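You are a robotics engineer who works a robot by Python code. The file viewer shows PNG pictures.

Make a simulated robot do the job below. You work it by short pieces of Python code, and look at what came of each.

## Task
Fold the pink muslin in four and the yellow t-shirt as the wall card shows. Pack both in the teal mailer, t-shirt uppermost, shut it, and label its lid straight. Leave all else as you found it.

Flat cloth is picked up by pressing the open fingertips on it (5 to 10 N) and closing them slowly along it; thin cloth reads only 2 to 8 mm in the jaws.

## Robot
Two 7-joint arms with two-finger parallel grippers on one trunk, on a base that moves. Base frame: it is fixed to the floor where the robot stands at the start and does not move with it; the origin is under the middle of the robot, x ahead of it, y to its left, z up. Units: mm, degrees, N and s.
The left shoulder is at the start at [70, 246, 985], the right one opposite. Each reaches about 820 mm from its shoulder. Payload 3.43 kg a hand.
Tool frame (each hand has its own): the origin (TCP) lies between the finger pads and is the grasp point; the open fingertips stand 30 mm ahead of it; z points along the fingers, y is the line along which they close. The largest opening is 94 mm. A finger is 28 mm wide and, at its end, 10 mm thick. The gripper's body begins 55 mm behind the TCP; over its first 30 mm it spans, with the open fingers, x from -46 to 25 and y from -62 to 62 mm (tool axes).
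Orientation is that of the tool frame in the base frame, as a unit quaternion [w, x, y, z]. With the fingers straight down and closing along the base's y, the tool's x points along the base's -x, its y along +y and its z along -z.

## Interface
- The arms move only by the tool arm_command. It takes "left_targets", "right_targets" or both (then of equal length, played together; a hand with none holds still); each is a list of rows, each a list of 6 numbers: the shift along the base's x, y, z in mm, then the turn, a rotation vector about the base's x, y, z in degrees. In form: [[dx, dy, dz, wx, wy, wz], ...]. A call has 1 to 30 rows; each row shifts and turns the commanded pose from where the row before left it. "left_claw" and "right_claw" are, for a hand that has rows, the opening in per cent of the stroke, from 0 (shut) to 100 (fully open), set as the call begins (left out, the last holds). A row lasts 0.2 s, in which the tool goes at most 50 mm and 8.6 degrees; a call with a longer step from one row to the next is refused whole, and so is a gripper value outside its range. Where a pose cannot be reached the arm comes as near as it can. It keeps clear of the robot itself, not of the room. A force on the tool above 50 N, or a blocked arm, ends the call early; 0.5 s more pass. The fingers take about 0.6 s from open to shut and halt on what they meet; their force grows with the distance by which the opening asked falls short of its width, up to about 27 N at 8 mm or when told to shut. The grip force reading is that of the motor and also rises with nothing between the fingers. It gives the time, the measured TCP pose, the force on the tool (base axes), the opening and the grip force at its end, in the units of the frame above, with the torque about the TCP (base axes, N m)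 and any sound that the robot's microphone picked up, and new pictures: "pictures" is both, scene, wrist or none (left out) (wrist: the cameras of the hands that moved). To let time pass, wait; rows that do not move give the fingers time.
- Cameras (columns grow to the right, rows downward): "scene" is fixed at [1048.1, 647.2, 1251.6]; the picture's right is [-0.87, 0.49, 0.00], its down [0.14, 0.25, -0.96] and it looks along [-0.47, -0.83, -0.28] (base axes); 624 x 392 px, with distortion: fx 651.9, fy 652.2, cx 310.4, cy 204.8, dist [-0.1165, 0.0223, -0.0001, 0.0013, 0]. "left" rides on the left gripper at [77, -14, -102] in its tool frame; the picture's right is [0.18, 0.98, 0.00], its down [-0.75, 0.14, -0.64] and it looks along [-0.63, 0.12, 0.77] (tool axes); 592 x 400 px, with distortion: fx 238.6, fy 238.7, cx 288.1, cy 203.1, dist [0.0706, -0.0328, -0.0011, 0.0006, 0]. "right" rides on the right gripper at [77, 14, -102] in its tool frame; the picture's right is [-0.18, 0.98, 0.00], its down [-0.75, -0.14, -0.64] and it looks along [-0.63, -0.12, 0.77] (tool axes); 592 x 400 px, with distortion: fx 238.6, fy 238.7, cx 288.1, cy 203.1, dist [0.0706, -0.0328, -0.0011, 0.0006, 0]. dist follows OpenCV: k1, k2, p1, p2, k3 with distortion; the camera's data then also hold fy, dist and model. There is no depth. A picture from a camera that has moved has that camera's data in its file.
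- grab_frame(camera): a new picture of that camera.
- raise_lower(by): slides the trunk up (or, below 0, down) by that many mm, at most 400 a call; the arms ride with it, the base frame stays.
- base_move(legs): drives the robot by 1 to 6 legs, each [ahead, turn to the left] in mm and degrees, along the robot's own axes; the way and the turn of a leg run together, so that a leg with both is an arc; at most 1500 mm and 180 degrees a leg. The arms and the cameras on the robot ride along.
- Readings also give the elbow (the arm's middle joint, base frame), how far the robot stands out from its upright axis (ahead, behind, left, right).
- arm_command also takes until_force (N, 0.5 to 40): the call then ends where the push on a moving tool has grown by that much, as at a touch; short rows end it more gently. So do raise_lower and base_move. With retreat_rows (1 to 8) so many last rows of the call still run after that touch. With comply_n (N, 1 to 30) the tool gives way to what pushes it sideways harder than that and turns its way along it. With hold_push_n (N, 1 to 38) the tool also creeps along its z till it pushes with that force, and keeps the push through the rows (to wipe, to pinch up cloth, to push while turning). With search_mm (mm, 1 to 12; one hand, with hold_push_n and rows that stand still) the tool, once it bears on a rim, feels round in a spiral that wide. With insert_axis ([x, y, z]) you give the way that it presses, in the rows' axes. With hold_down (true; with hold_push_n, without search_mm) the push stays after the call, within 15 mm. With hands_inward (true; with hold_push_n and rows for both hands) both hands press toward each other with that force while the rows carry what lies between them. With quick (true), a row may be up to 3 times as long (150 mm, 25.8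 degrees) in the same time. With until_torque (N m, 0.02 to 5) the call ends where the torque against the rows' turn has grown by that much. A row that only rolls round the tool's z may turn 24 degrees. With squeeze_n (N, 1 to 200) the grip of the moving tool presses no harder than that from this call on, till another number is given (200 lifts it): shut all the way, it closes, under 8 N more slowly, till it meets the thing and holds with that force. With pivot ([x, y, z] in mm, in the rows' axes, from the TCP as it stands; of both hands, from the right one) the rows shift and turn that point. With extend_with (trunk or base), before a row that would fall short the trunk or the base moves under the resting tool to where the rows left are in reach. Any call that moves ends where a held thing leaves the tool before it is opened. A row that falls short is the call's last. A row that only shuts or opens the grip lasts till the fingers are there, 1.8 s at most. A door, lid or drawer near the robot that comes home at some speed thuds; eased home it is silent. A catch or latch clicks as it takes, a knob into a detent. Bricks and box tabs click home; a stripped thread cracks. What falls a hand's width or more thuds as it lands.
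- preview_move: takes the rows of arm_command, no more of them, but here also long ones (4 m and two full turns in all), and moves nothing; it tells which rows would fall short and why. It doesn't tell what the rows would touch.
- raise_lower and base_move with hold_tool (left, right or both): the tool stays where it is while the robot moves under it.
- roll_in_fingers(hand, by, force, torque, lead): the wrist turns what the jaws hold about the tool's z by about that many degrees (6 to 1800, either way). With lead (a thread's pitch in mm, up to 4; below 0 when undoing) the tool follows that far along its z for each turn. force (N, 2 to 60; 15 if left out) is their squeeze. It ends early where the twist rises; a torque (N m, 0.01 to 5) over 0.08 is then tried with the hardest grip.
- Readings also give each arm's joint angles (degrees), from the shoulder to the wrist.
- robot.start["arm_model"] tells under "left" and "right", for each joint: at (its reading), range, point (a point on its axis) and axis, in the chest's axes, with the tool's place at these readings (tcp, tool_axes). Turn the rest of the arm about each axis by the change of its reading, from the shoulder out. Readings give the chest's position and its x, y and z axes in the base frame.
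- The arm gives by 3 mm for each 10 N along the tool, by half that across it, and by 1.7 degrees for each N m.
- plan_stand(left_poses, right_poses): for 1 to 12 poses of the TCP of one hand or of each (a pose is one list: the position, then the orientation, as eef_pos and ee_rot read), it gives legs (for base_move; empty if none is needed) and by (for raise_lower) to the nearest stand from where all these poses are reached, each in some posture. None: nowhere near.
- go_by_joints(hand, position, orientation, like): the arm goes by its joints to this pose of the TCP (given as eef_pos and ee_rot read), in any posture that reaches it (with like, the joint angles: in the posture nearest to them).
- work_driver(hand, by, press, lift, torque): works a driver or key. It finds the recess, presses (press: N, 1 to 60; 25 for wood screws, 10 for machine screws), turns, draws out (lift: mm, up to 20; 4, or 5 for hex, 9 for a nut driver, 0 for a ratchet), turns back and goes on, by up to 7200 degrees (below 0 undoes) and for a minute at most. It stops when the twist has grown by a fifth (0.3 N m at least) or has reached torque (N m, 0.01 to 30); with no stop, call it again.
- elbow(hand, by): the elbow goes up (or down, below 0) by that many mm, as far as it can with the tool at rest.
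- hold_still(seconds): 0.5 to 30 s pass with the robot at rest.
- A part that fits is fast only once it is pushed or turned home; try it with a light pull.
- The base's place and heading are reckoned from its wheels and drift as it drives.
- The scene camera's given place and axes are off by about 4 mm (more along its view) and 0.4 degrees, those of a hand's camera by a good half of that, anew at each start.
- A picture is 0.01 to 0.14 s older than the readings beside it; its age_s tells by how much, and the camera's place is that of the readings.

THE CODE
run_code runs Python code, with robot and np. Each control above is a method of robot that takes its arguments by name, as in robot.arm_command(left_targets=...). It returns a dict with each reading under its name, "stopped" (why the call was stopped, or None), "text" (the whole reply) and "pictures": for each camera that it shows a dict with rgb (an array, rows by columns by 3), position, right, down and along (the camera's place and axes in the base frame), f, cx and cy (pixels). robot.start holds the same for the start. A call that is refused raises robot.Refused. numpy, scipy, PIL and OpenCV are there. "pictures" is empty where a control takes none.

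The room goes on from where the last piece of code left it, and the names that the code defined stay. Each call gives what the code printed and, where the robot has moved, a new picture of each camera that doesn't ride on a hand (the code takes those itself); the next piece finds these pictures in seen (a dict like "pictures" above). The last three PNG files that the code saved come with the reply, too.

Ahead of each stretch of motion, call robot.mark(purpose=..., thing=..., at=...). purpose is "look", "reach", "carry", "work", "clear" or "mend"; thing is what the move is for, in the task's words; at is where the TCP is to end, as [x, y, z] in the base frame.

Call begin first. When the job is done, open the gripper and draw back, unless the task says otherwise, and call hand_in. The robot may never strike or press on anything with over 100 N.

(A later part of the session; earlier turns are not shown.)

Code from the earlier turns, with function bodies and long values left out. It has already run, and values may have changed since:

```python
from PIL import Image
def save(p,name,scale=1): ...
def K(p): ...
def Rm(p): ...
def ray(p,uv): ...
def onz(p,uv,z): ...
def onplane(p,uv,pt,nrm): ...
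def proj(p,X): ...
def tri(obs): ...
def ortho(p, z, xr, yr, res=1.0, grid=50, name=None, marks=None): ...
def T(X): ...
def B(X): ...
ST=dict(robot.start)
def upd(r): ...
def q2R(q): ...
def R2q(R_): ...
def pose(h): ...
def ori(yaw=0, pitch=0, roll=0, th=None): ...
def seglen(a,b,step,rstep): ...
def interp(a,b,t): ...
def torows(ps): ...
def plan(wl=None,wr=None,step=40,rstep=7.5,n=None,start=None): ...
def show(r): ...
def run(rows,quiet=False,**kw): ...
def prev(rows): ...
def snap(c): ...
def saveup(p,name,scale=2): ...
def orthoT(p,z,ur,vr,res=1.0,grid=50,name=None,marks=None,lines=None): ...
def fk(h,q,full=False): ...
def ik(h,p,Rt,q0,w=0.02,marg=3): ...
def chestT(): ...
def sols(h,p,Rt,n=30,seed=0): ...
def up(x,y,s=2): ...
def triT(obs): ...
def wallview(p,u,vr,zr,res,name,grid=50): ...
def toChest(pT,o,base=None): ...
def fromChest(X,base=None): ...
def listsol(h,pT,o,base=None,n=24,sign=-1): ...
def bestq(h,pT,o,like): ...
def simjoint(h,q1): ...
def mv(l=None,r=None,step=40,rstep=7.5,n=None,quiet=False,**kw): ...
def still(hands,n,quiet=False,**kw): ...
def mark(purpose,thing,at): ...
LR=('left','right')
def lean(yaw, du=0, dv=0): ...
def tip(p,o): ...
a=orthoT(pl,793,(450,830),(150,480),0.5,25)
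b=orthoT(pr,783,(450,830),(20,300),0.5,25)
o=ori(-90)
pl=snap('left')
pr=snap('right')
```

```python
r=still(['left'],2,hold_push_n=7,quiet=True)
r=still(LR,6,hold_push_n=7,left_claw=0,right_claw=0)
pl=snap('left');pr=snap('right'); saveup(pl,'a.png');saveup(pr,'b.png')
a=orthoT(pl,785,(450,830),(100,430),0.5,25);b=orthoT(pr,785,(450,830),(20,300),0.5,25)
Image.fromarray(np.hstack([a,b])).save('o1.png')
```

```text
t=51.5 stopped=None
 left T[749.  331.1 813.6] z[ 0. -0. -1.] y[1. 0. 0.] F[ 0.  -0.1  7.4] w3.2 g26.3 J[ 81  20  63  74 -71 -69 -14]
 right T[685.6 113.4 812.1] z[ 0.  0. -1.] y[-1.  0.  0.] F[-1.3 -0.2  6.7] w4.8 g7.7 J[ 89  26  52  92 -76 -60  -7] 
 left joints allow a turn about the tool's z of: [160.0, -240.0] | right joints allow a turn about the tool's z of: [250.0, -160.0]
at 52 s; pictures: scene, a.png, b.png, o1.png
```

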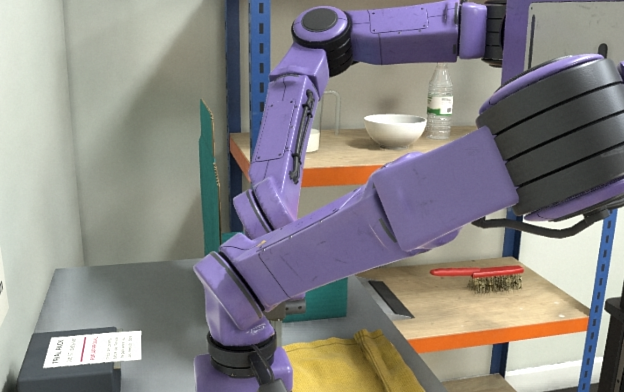

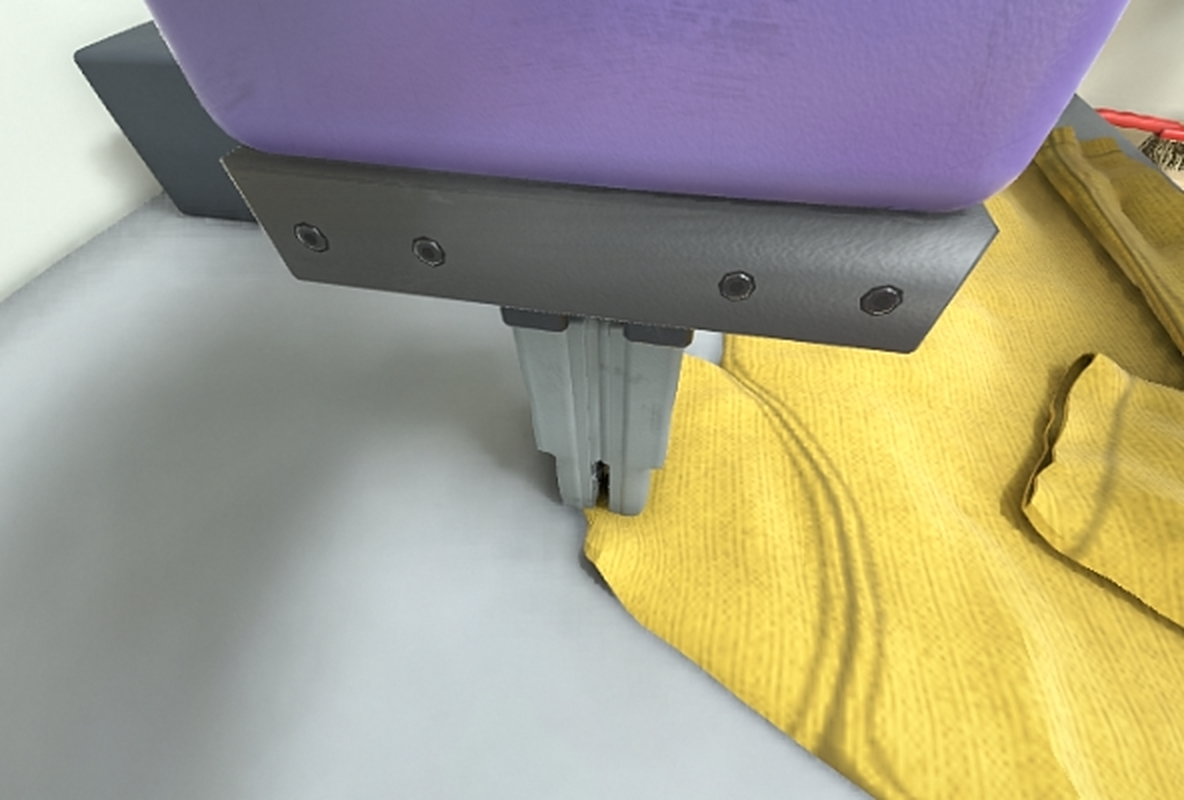

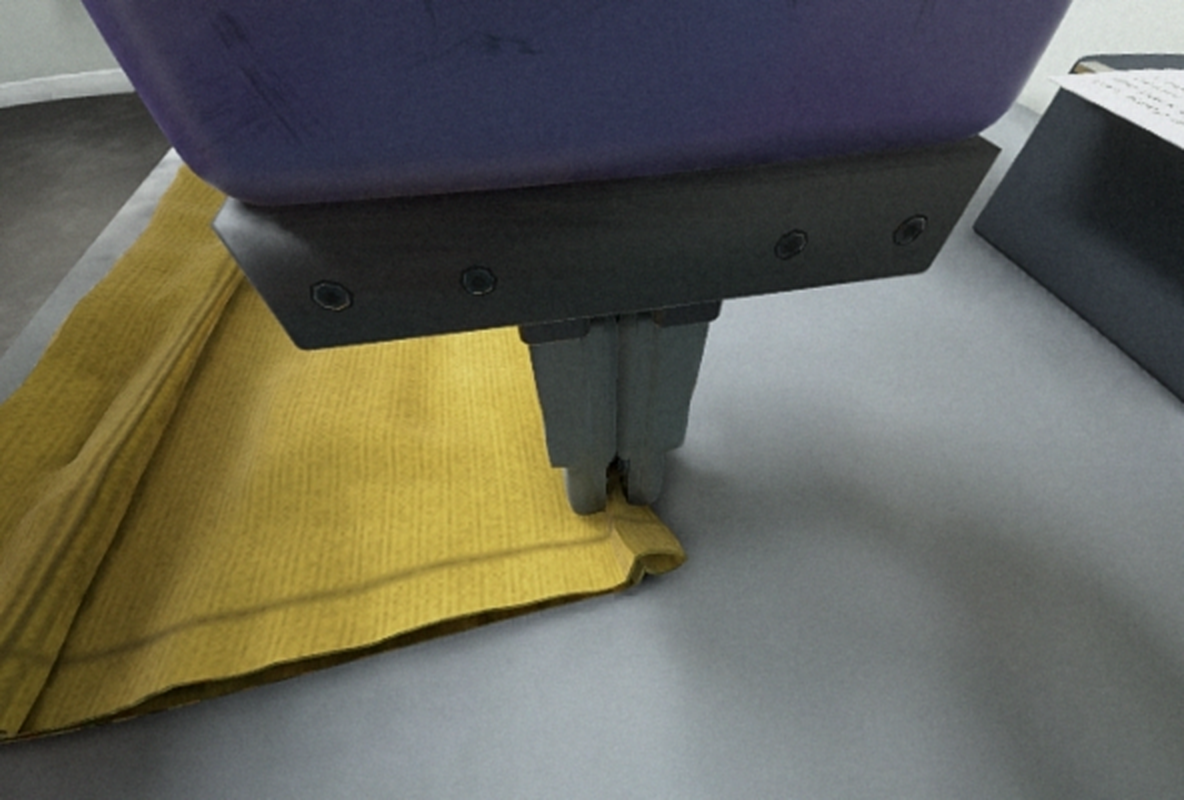

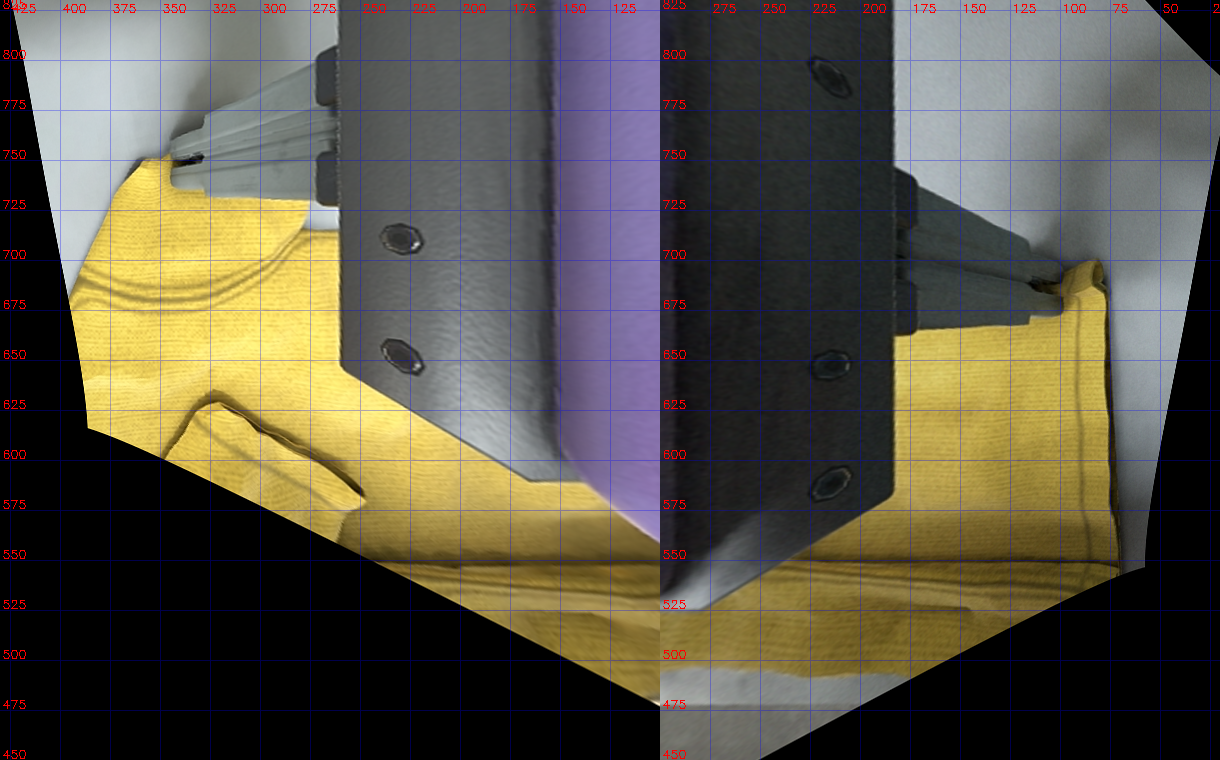

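```python
wl=[tip(p,lean(-90,a)) for p,a in[((722,331,830),8),((648,331,858),17),((580,331,838),27),((545,331,806),35)]]
wr=[tip(p,lean(90,a)) for p,a in[((676,113,803),8),((650,113,814),17),((626,113,810),27),((614,113,801),35)]]
rr=prev(plan([(B(p),o) for p,o in wl],[(B(p),o) for p,o in wr],step=20))
if 'every row' in rr['text']:
    mark("work","yellow t-shirt, fold the far side in",wl[-1][0])
    still(['right'],1,right_claw=0)
    mv(wl,wr,step=20)
    pl=snap('left');pr=snap('right'); saveup(pl,'a.png');saveup(pr,'b.png')
    a=orthoT(pl,788,(450,750),(100,450),0.5,25);b=orthoT(pr,788,(450,750),(20,300),0.5,25)
    Image.fromarray(np.hstack([a,b])).save('o1.png')
```

```text
every row is in reach
t=51.8 stopped=None
 left T[749.  331.1 813.6] z[ 0. -0. -1.] y[1. 0. 0.] F[ 0.2 -0.2  7.4] w3.2 g27.1 J[ 81  20  63  74 -71 -69 -14]
 right T[685.6 113.4 812.1] z[ 0.  0. -1.] y[-1.  0.  0.] F[-1.3 -0.4  7.1] w4.8 g7.5 J[ 89  26  52  92 -76 -60  -7] 
 right joints allow a turn about the tool's z of: [250.0, -160.0]
t=55.2 stopped=None
 left T[528.8 331.2 828.6] z[ 0.57  0.01 -0.82] y[ 0.82 -0.    0.57] F[-0.3  0.3  0.7] w3.1 g26.9 J[  80   22   43  130 -132 -100   74]
 right T[597.  112.3 821.8] z[ 0.58  0.   -0.82] y[-0.82  0.   -0.58] F[-1.1 -2.2 -1.9] w4.4 g6.4 J[  86   30   42  124 -140  -82   59] 
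 left joints allow a turn about the tool's z of: [150.0, -150.0] | right joints allow a turn about the tool's z of: [180.0, -150.0]
at 55 s; pictures: scene, a.png, b.png, o1.png
```

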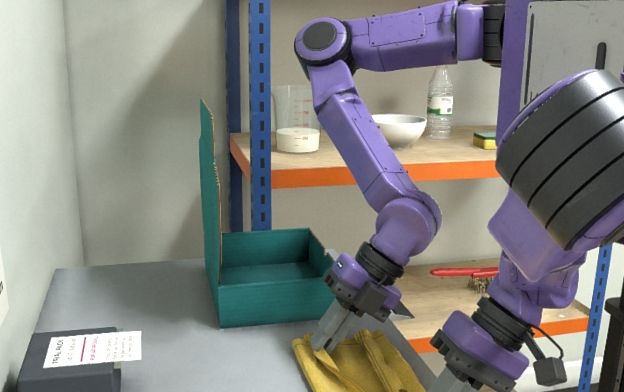

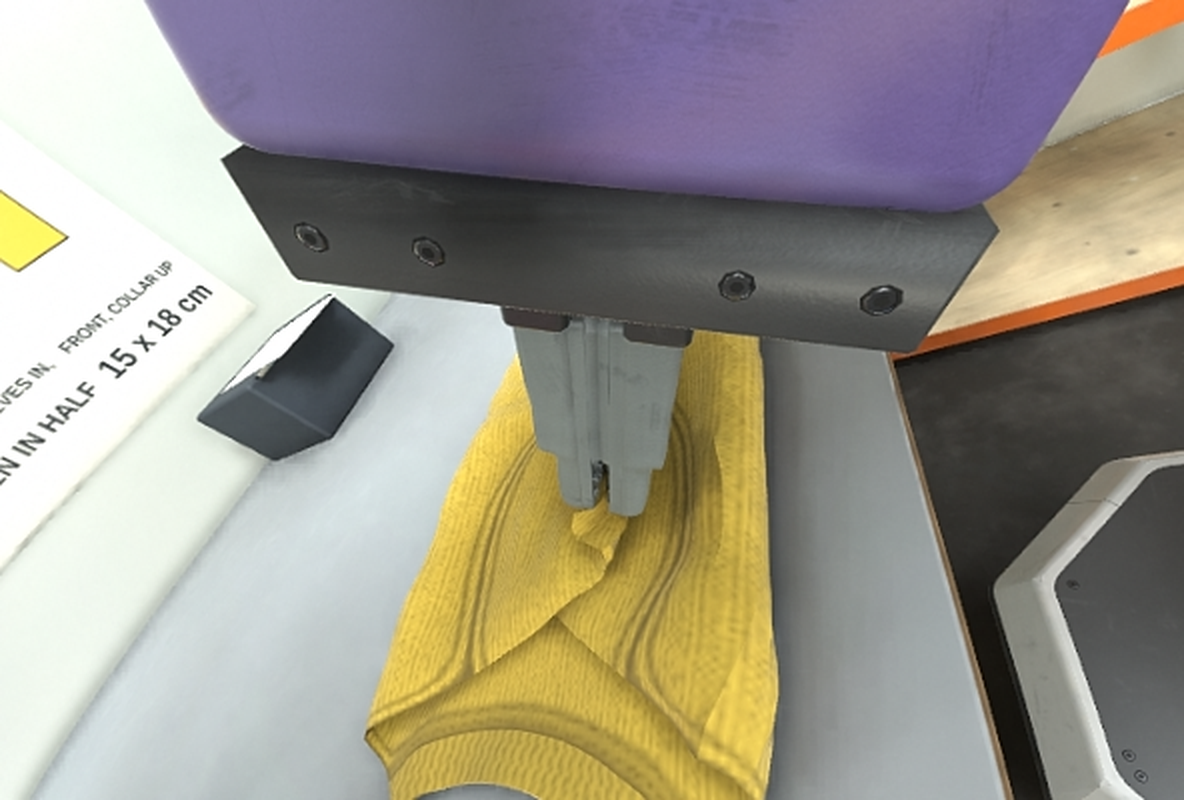

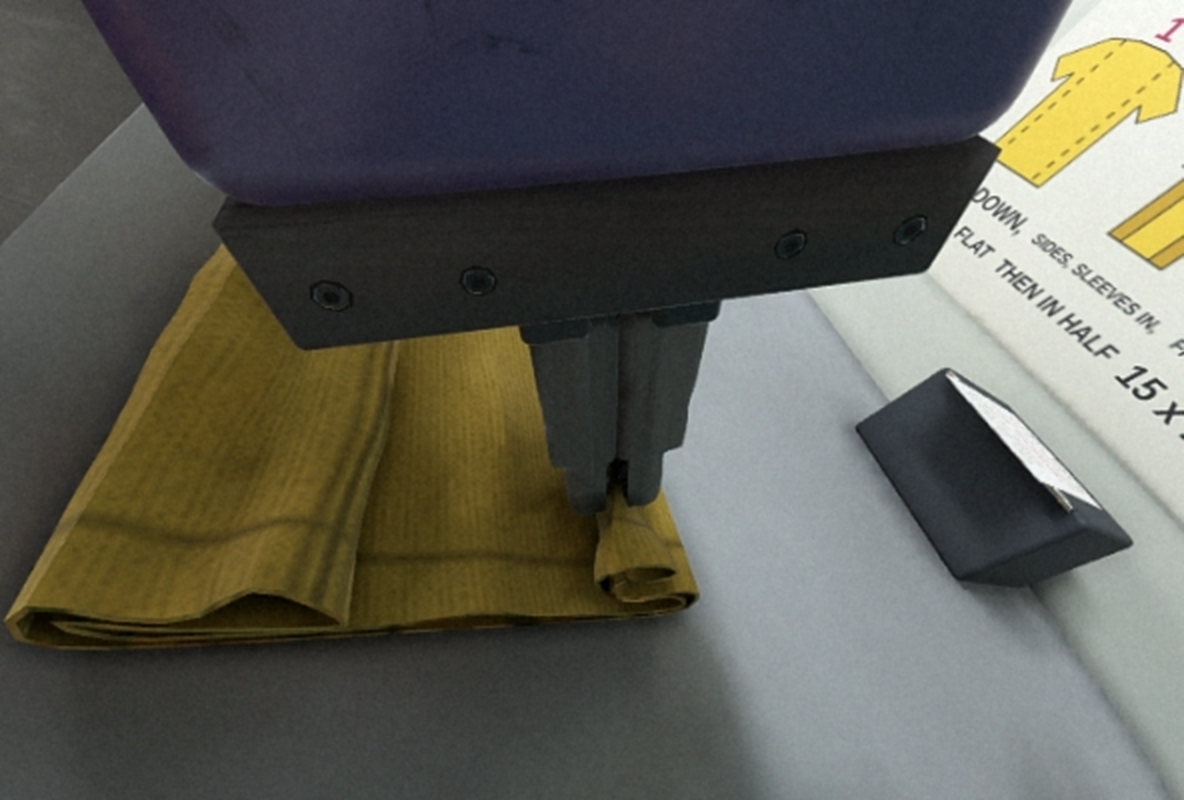

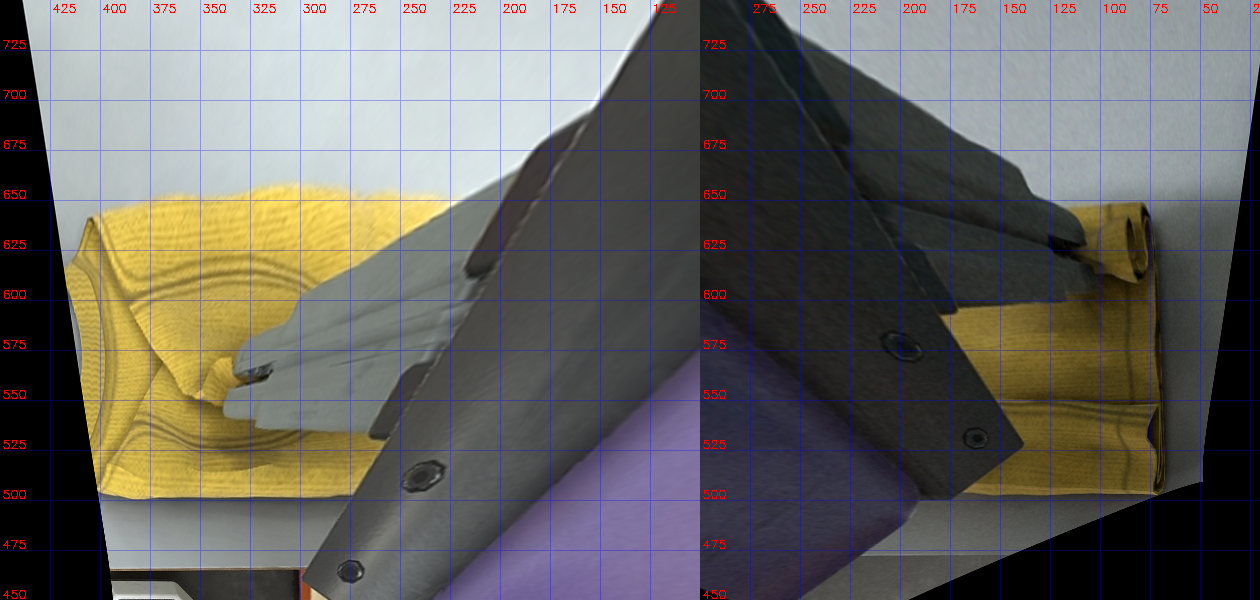

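```python
mark("clear","yellow t-shirt",[480,326,827])
mv([tip((539,331,803),lean(-90,15))],[tip((608,113,798),lean(90,15))],n=3,left_claw=21,right_claw=21,quiet=True,squeeze_n=200)
mark("work","yellow t-shirt, stroke the far flap flat",[480,326,827])
mv([tip((524,329,797.5),lean(-90,0)),tip((478,326,797),lean(-90,0))],[tip((596,111,794),lean(90,0)),tip((571,109,793.5),lean(90,0))],step=12)
pl=snap('left');pr=snap('right'); saveup(pl,'a.png');saveup(pr,'b.png')
```

```text
t=58.0 stopped=None
 left T[477.4 326.  827.2] z[ 0. -0. -1.] y[ 1. -0.  0.] F[-0.3  0.3  0.8] w20.1 g0.2 J[  88   26   47  128 -104  -69   42]
 right T[571.2 109.3 822.9] z[ 0.01  0.   -1.  ] y[-1.   -0.   -0.01] F[-0.1  0.2 -0.1] w19.4 g0.1 J[ 96  30  42 117 -93 -56  16] 
 left joints allow a turn about the tool's z of: [240.0, -130.0] | right joints allow a turn about the tool's z of: [150.0, -190.0]
at 58 s; pictures: scene, a.png, b.png
```

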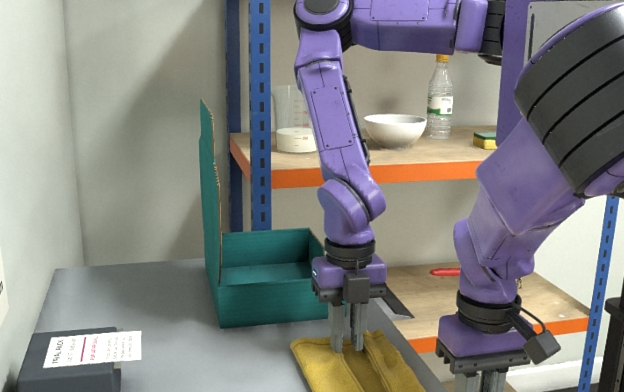

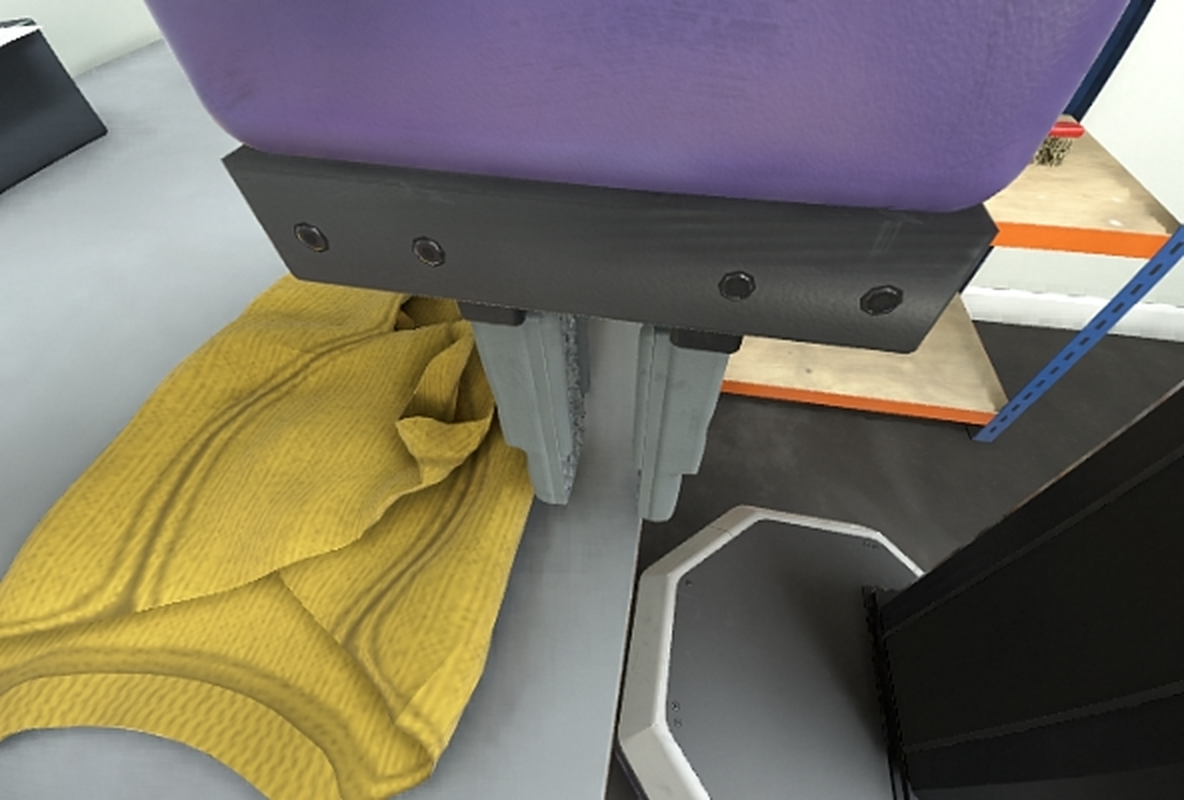

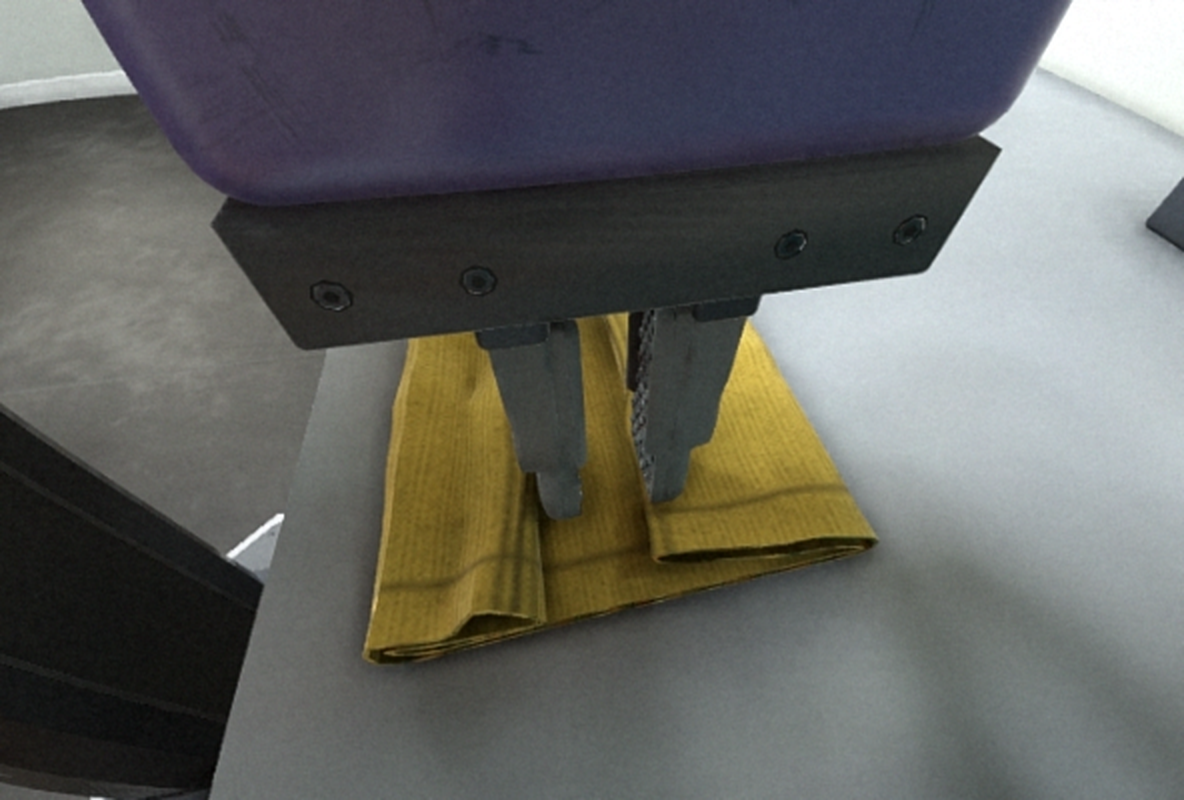

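```python
a=orthoT(pl,786,(450,750),(150,460),0.5,25);b=orthoT(pr,784,(450,750),(20,300),0.5,25)
Image.fromarray(np.hstack([a,b])).save('o1.png')
def longrows(h,w):
    return torows([pose(h)]+[(B(p),o) for p,o in w])
def halfpath(u,yaw,du):
    f=lambda v,z,dv: tip((u,v,z),lean(yaw,du,dv))
    return [f(389,830,0),f(389,785,0),f(340,860,4),f(247,900,8),f(150,850,12),f(108,805,15),f(55,800,0)]
for name,(hl,hr) in {'left far':((631,0,0),(519,0,35)),'right far':((519,0,35),(631,0,0))}.items():
    wl=halfpath(*hl); wr=halfpath(*hr)
    wl=[((wl[0][0]+[0,60,60]),wl[0][1])]+wl; wr=[((wr[0][0]+[0,-60,60]),wr[0][1])]+wr
    print(name); prev(dict(left_targets=longrows('left',wl),right_targets=longrows('right',wr)))
```

```text
left far
right hand would fall short: row 1, 2, 3, 4, 5, 6, 7 (row 1: the arm would meet the robot's body; short by 17.0 mm and 6.0 degrees; another posture of the arm reaches the last pose; with extend_with the robot looks for a place from which the rows are in reach)
right far
left hand would fall short: row 1, 2, 5, 7, 8 (row 1: joint 4 at its end (1 is at the shoulder); short by 87.0 mm and 54.0 degrees; the last pose is in reach with the trunk moved by -50.0 mm; with extend_with the robot looks for a place from which the rows are in reach)
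at 58 s; pictures: scene, o1.png
```

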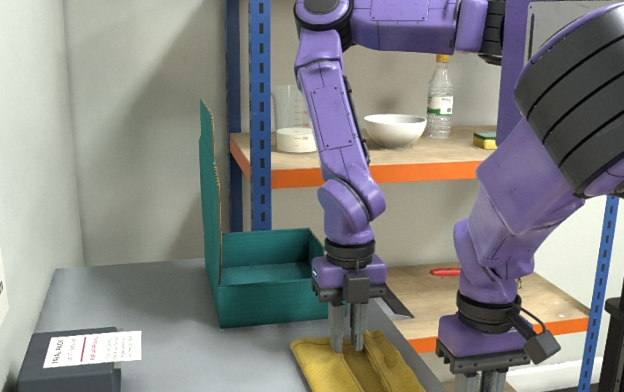

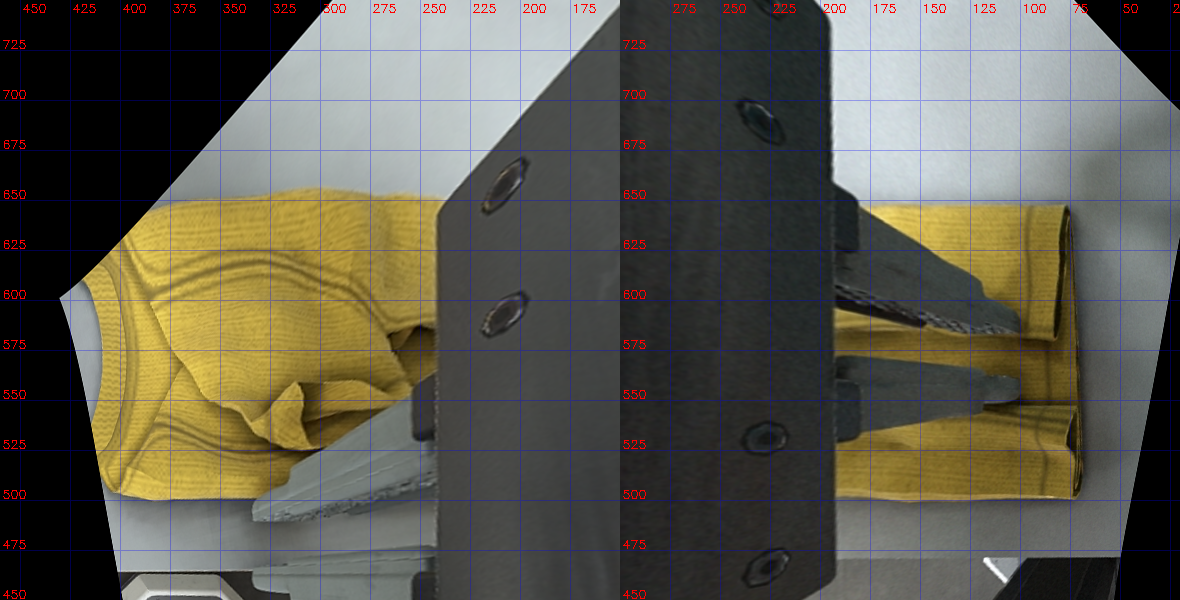

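```python
def halfpath(u,yaw,du,dvend=12):
    f=lambda v,z,dv: tip((u,v,z),lean(yaw,du,dv))
    return [f(389,830,0),f(389,785,0),f(340,860,3),f(247,900,6),f(150,850,9),f(108,805,dvend),f(55,800,0)]
for name,(hl,hr) in {'left far':((631,-180,-3),(519,0,13)),'left far2':((631,-180,0),(519,0,16)),'right far':((519,0,16),(631,180,0))}.items():
    wl=halfpath(*hl); wr=halfpath(*hr)
    wl=[((wl[0][0]+[0,40,40]),wl[0][1])]+wl; wr=[((wr[0][0]+[0,-150,40]),wr[0][1])]+wr
    print(name); prev(dict(left_targets=longrows('left',wl),right_targets=longrows('right',wr)))
```

```text
left far
every row is in reach
left far2
every row is in reach
right far
left hand would fall short: row 1, 2 (row 1: joint 4 at its end (1 is at the shoulder); short by 36.0 mm and 25.0 degrees; another posture of the arm reaches the last pose; with extend_with the robot looks for a place from which the rows are in reach)
at 58 s; pictures: scene
```

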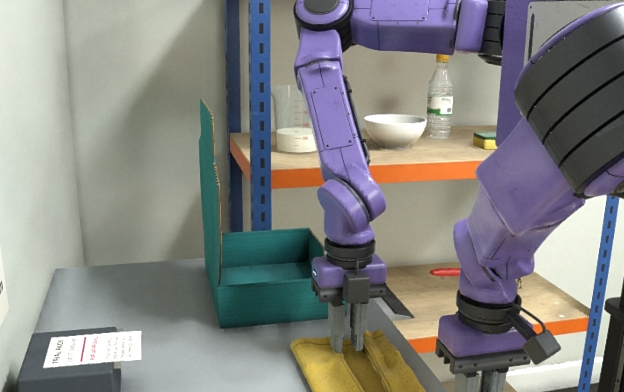

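```python
oL=lean(-180,-7); oR=lean(0,8)
wl=[([500,335,860],ori(-100)),([600,385,870],ori(-150)),([632,392,862],lean(-175,-5)),tip((627,385,815),oL)]
wr=[([568,118,858],ori(80)),([535,170,870],ori(45)),([515,300,868],lean(10,6)),tip((521,385,815),oR)]
rr=prev(plan([(B(p),o) for p,o in wl],[(B(p),o) for p,o in wr]))
if 'every row' in rr['text']:
    mark("reach","yellow t-shirt, shoulders",[630,385,815])
    mv(wl,wr,left_claw=43,right_claw=43)
    pl=snap('left');pr=snap('right'); saveup(pl,'a.png');saveup(pr,'b.png')
    a=orthoT(pl,786,(450,700),(200,480),0.45,25);b=orthoT(pr,786,(450,700),(200,480),0.45,25)
    Image.fromarray(np.hstack([a,b])).save('o1.png')
```

```text
every row is in reach
t=61.8 stopped=None
 left T[630.  385.3 844.4] z[-0.12  0.   -0.99] y[ 0. -1. -0.] F[ 0.1 -0.5  1. ] w40.1 g0.1 J[ 93  36  52 106 -72 -67 -93]
 right T[515.8 384.3 845.4] z[ 0.14  0.   -0.99] y[0. 1. 0.] F[-0.6 -0.3 -0.5] w40.5 g0.1 J[ 86 -17  59  90 -83 -75 134] 
 left joints allow a turn about the tool's z of: [80.0, -350.0] | right joints allow a turn about the tool's z of: [40.0, -300.0]
at 62 s; pictures: scene, a.png, b.png, o1.png
```

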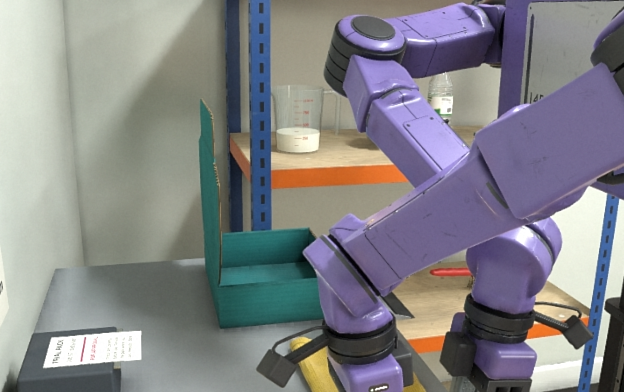

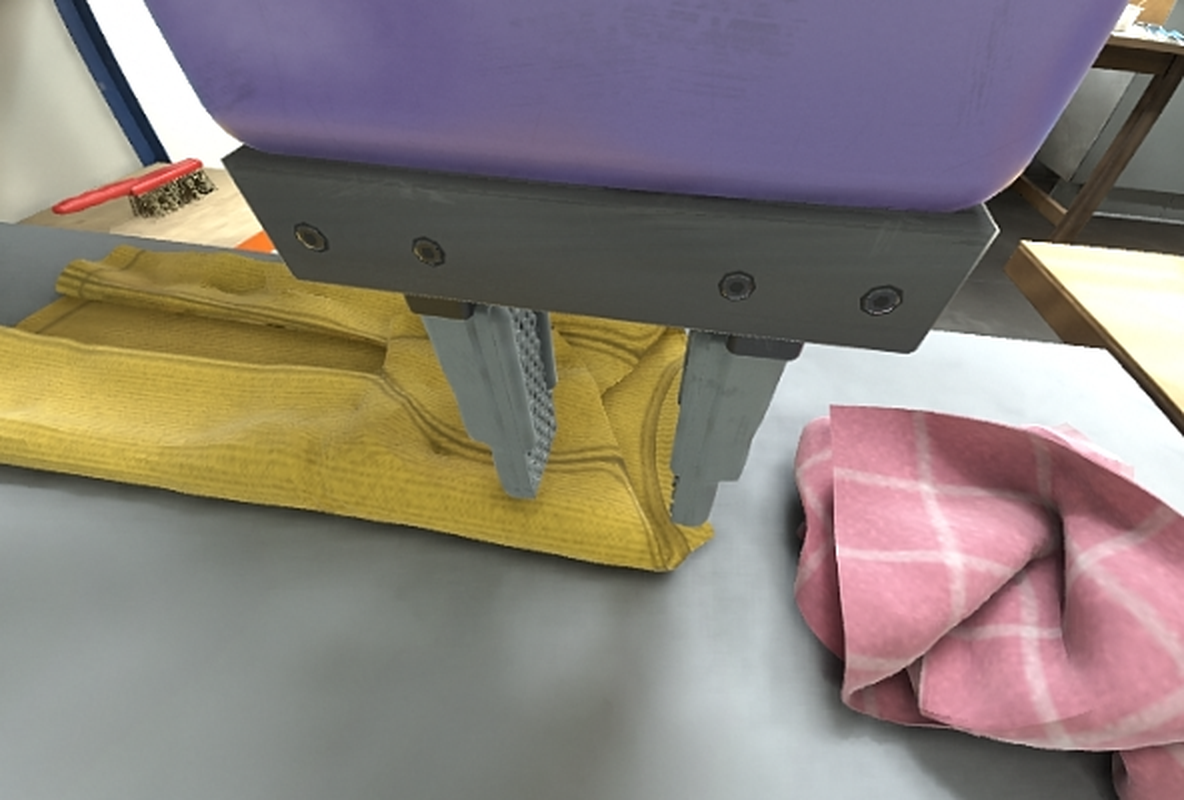

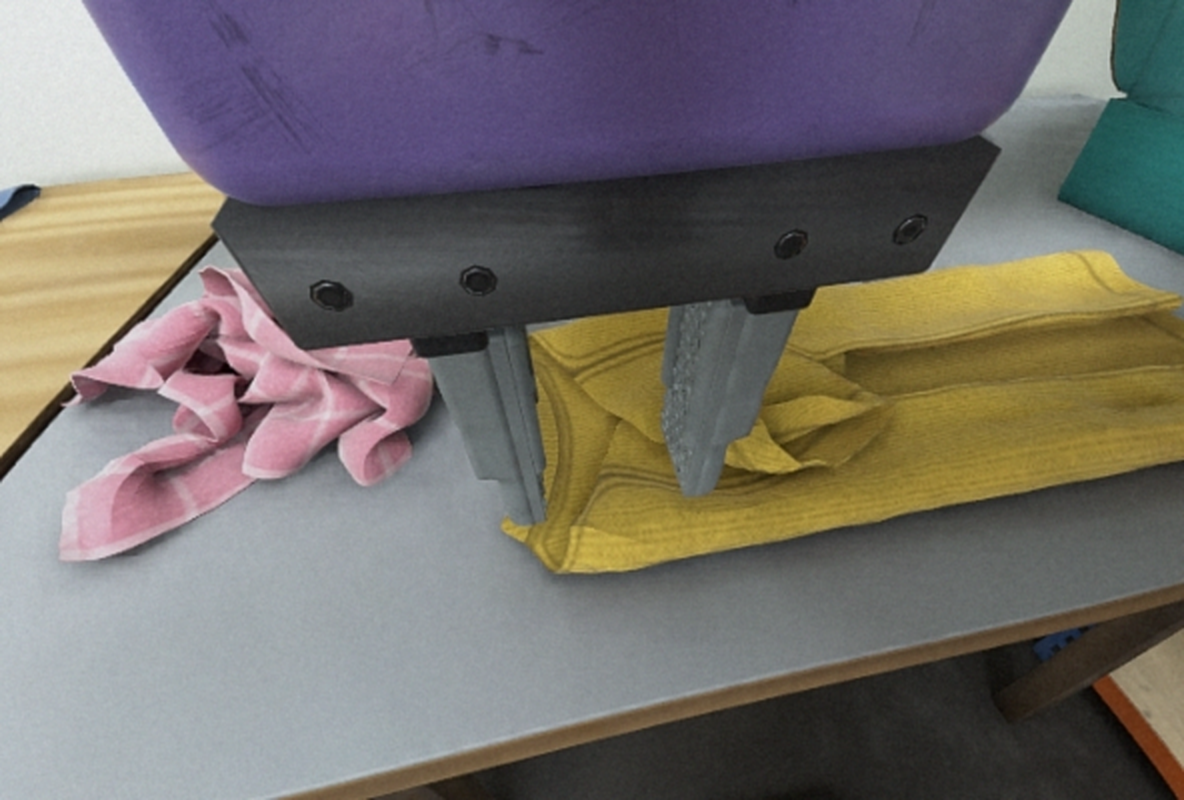

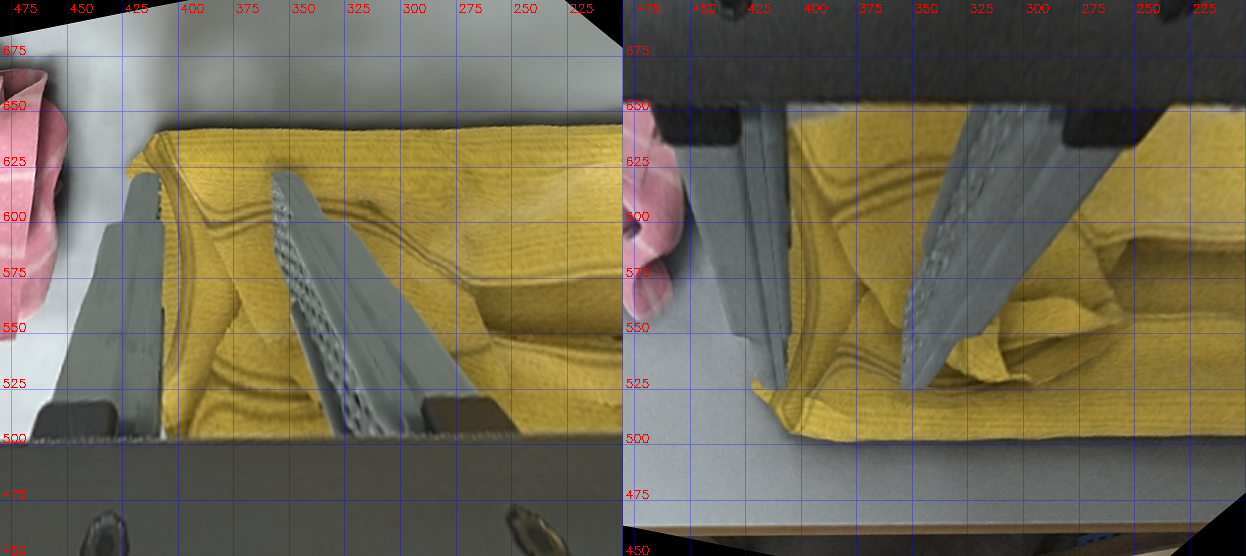

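```python
PM=[pl,pr]
mv([tip((625,383,789),oL)],[tip((523,382,789),oR)],step=12,quiet=True)
r=still(LR,3,hold_push_n=7)
if abs(ST['left_ft_force'][2]-7)>2: still(['left'],2,hold_push_n=7)
if abs(ST['right_ft_force'][2]-7)>2: still(['right'],2,hold_push_n=7)
r=still(LR,5,hold_push_n=7,left_claw=0,right_claw=0,squeeze_n=27)
pl=snap('left');pr=snap('right'); saveup(pl,'a.png');saveup(pr,'b.png')
a=orthoT(pl,786,(450,700),(200,480),0.45,25);b=orthoT(pr,786,(450,700),(200,480),0.45,25)
Image.fromarray(np.hstack([a,b])).save('o1.png')
```

```text
t=64.3 stopped=None
 left T[628.8 383.2 816.6] z[-0.13  0.   -0.99] y[-0.01 -1.   -0.  ] F[-0.5  0.9  2.9] w40.0 g0.0 J[ 89  34  52 102 -75 -65 -95]
 right T[519.8 382.1 814.8] z[ 0.14 -0.   -0.99] y[-0.  1. -0.] F[ 0.6 -0.5  6.3] w40.5 g0.0 J[ 78 -16  59  86 -87 -76 132] 
 left joints allow a turn about the tool's z of: [80.0, -350.0] | right joints allow a turn about the tool's z of: [40.0, -300.0]
t=65.0 stopped=None
 left T[628.6 383.1 816. ] z[-0.12  0.   -0.99] y[-0.01 -1.   -0.  ] F[-0.2  0.9  5. ] w40.0 g0.1 J[ 89  34  52 102 -75 -64 -95]
 right T[519.7 382.  814.8] z[ 0.14 -0.01 -0.99] y[-0.    1.   -0.01] F[ 0.5 -0.7  6.3] w40.5 g0.2 J[ 78 -16  59  86 -87 -76 132] 
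 left joints allow a turn about the tool's z of: [80.0, -350.0]
t=67.4 stopped=None
 left T[627.7 382.4 816.3] z[-0.12  0.   -0.99] y[-0.01 -1.   -0.  ] F[-0.9 -0.5  7. ] w6.6 g15.8 J[ 89  34  52 102 -75 -64 -95]
 right T[519.6 382.  815. ] z[ 0.14 -0.   -0.99] y[ 0.  1. -0.] F[-0.   0.1  6.1] w4.8 g26.7 J[ 79 -16  59  86 -87 -76 132] 
 left joints allow a turn about the tool's z of: [80.0, -350.0] | right joints allow a turn about the tool's z of: [40.0, -300.0]
at 67 s; pictures: scene, a.png, b.png, o1.png
```

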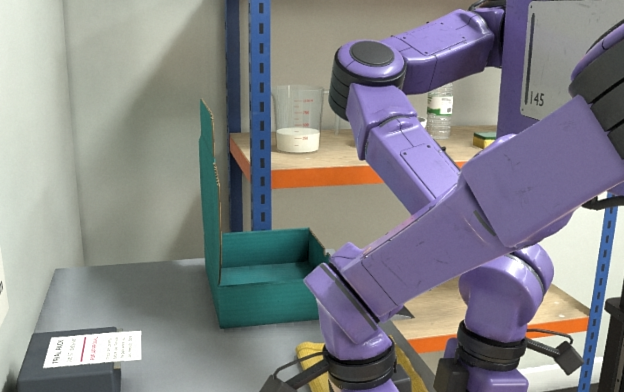

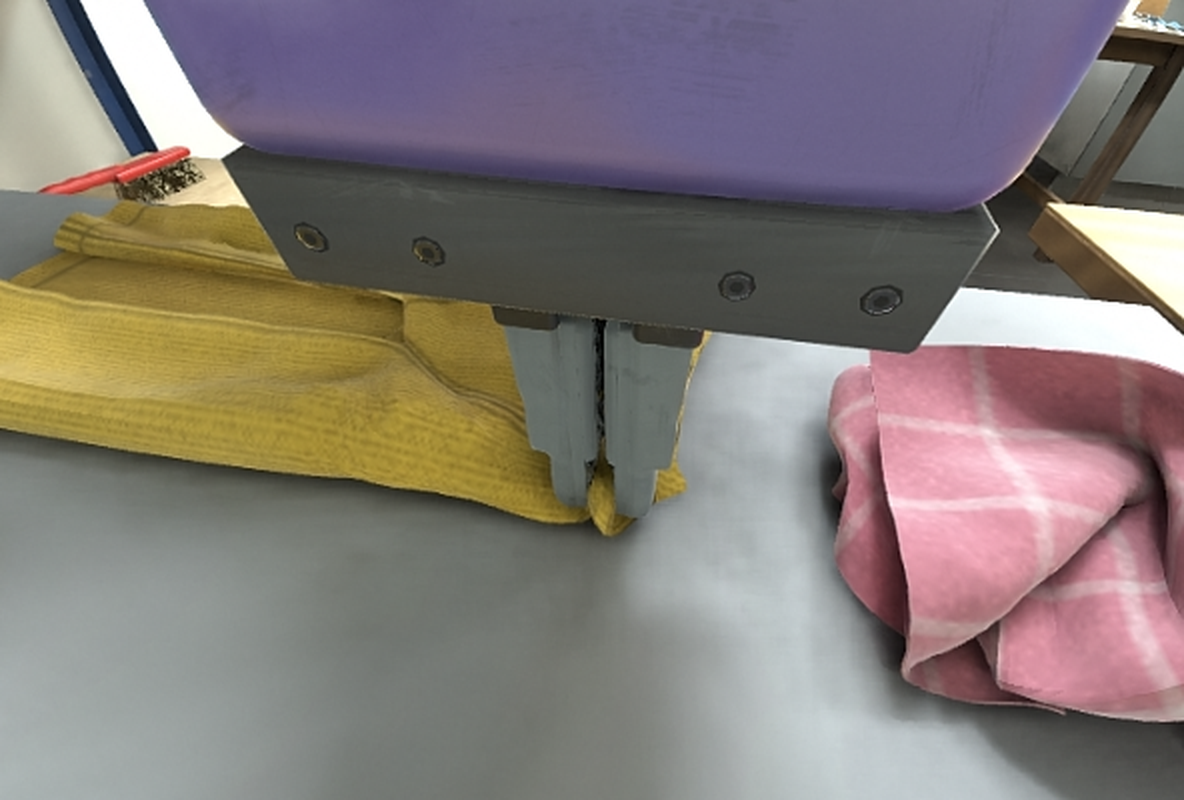

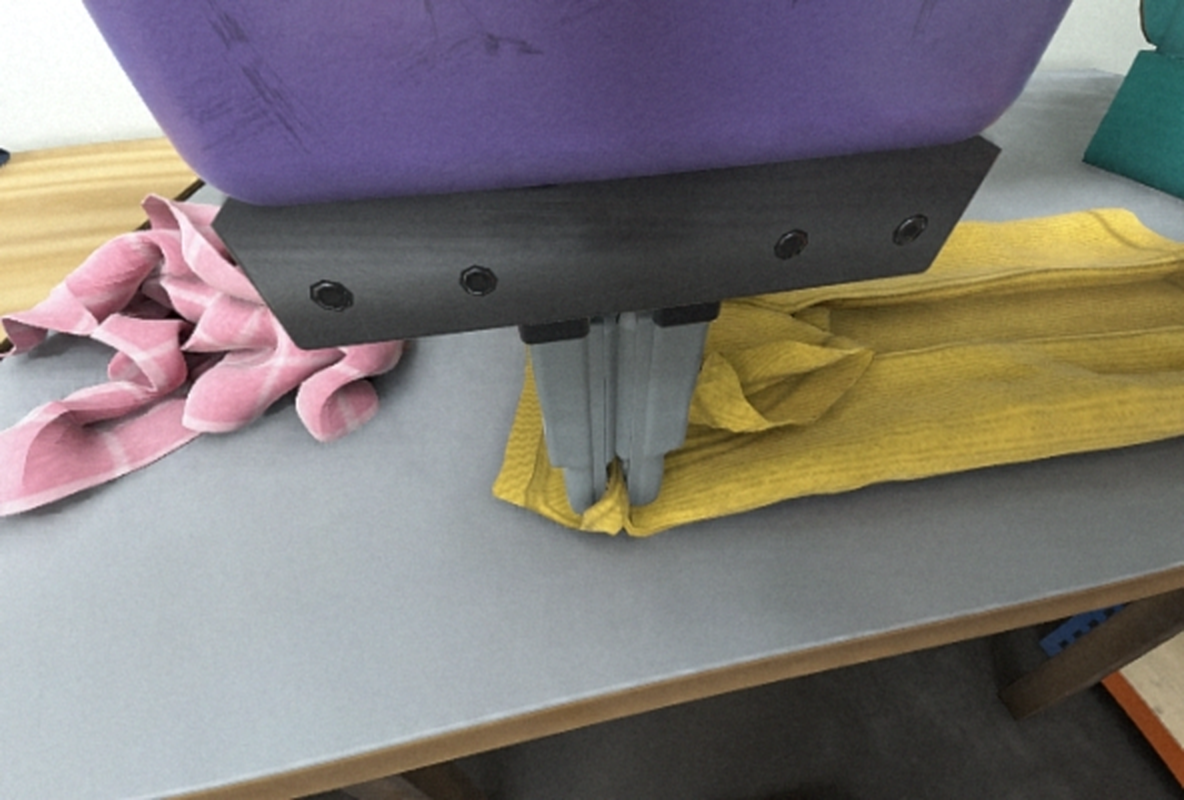

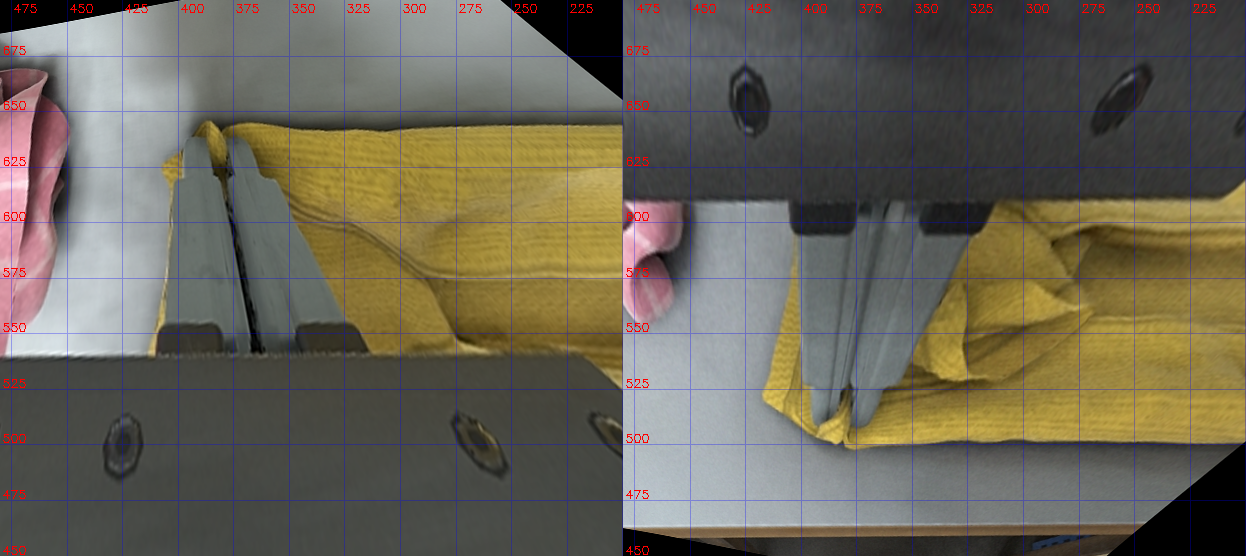

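```python
path=[((365,822),2,0.1),((325,858),5,0.3),((265,876),9,0.5),((205,858),14,0.8),((165,828),18,1),((149,810),20,1)]
wl=[tip((626,v,z),lean(-180,-7+4*f,dv)) for (v,z),dv,f in path]
wr=[tip((523,v,z),lean(0,8+4*f,dv)) for (v,z),dv,f in path]
rr=prev(plan([(B(p),o) for p,o in wl],[(B(p),o) for p,o in wr],step=24))
if 'every row' in rr['text']:
    mark("work","yellow t-shirt, fold in half",wl[-1][0])
    mv(wl,wr,step=24)
    pl=snap('left');pr=snap('right'); saveup(pl,'a.png');saveup(pr,'b.png')
    a=orthoT(pl,788,(450,700),(30,320),0.45,25);b=orthoT(pr,788,(450,700),(30,320),0.45,25)
    Image.fromarray(np.hstack([a,b])).save('o1.png')
```

```text
every row is in reach
t=70.7 stopped=None
 left T[628.1 140.1 836.1] z[-0.06  0.33 -0.94] y[-0.01 -0.94 -0.33] F[-0.9  0.1  1.7] w5.3 g27.2 J[ 81 -22  56  55 -51 -96 -73]
 right T[517.5 139.4 835.4] z[ 0.2   0.34 -0.92] y[-0.03  0.94  0.34] F[ 0.8 -1.  -0.8] w4.4 g26.9 J[  87   46   44  133 -139  -49  127] 
 left joints allow a turn about the tool's z of: [100.0, -240.0] | right joints allow a turn about the tool's z of: [70.0, -340.0]
at 71 s; pictures: scene, a.png, b.png, o1.png
```

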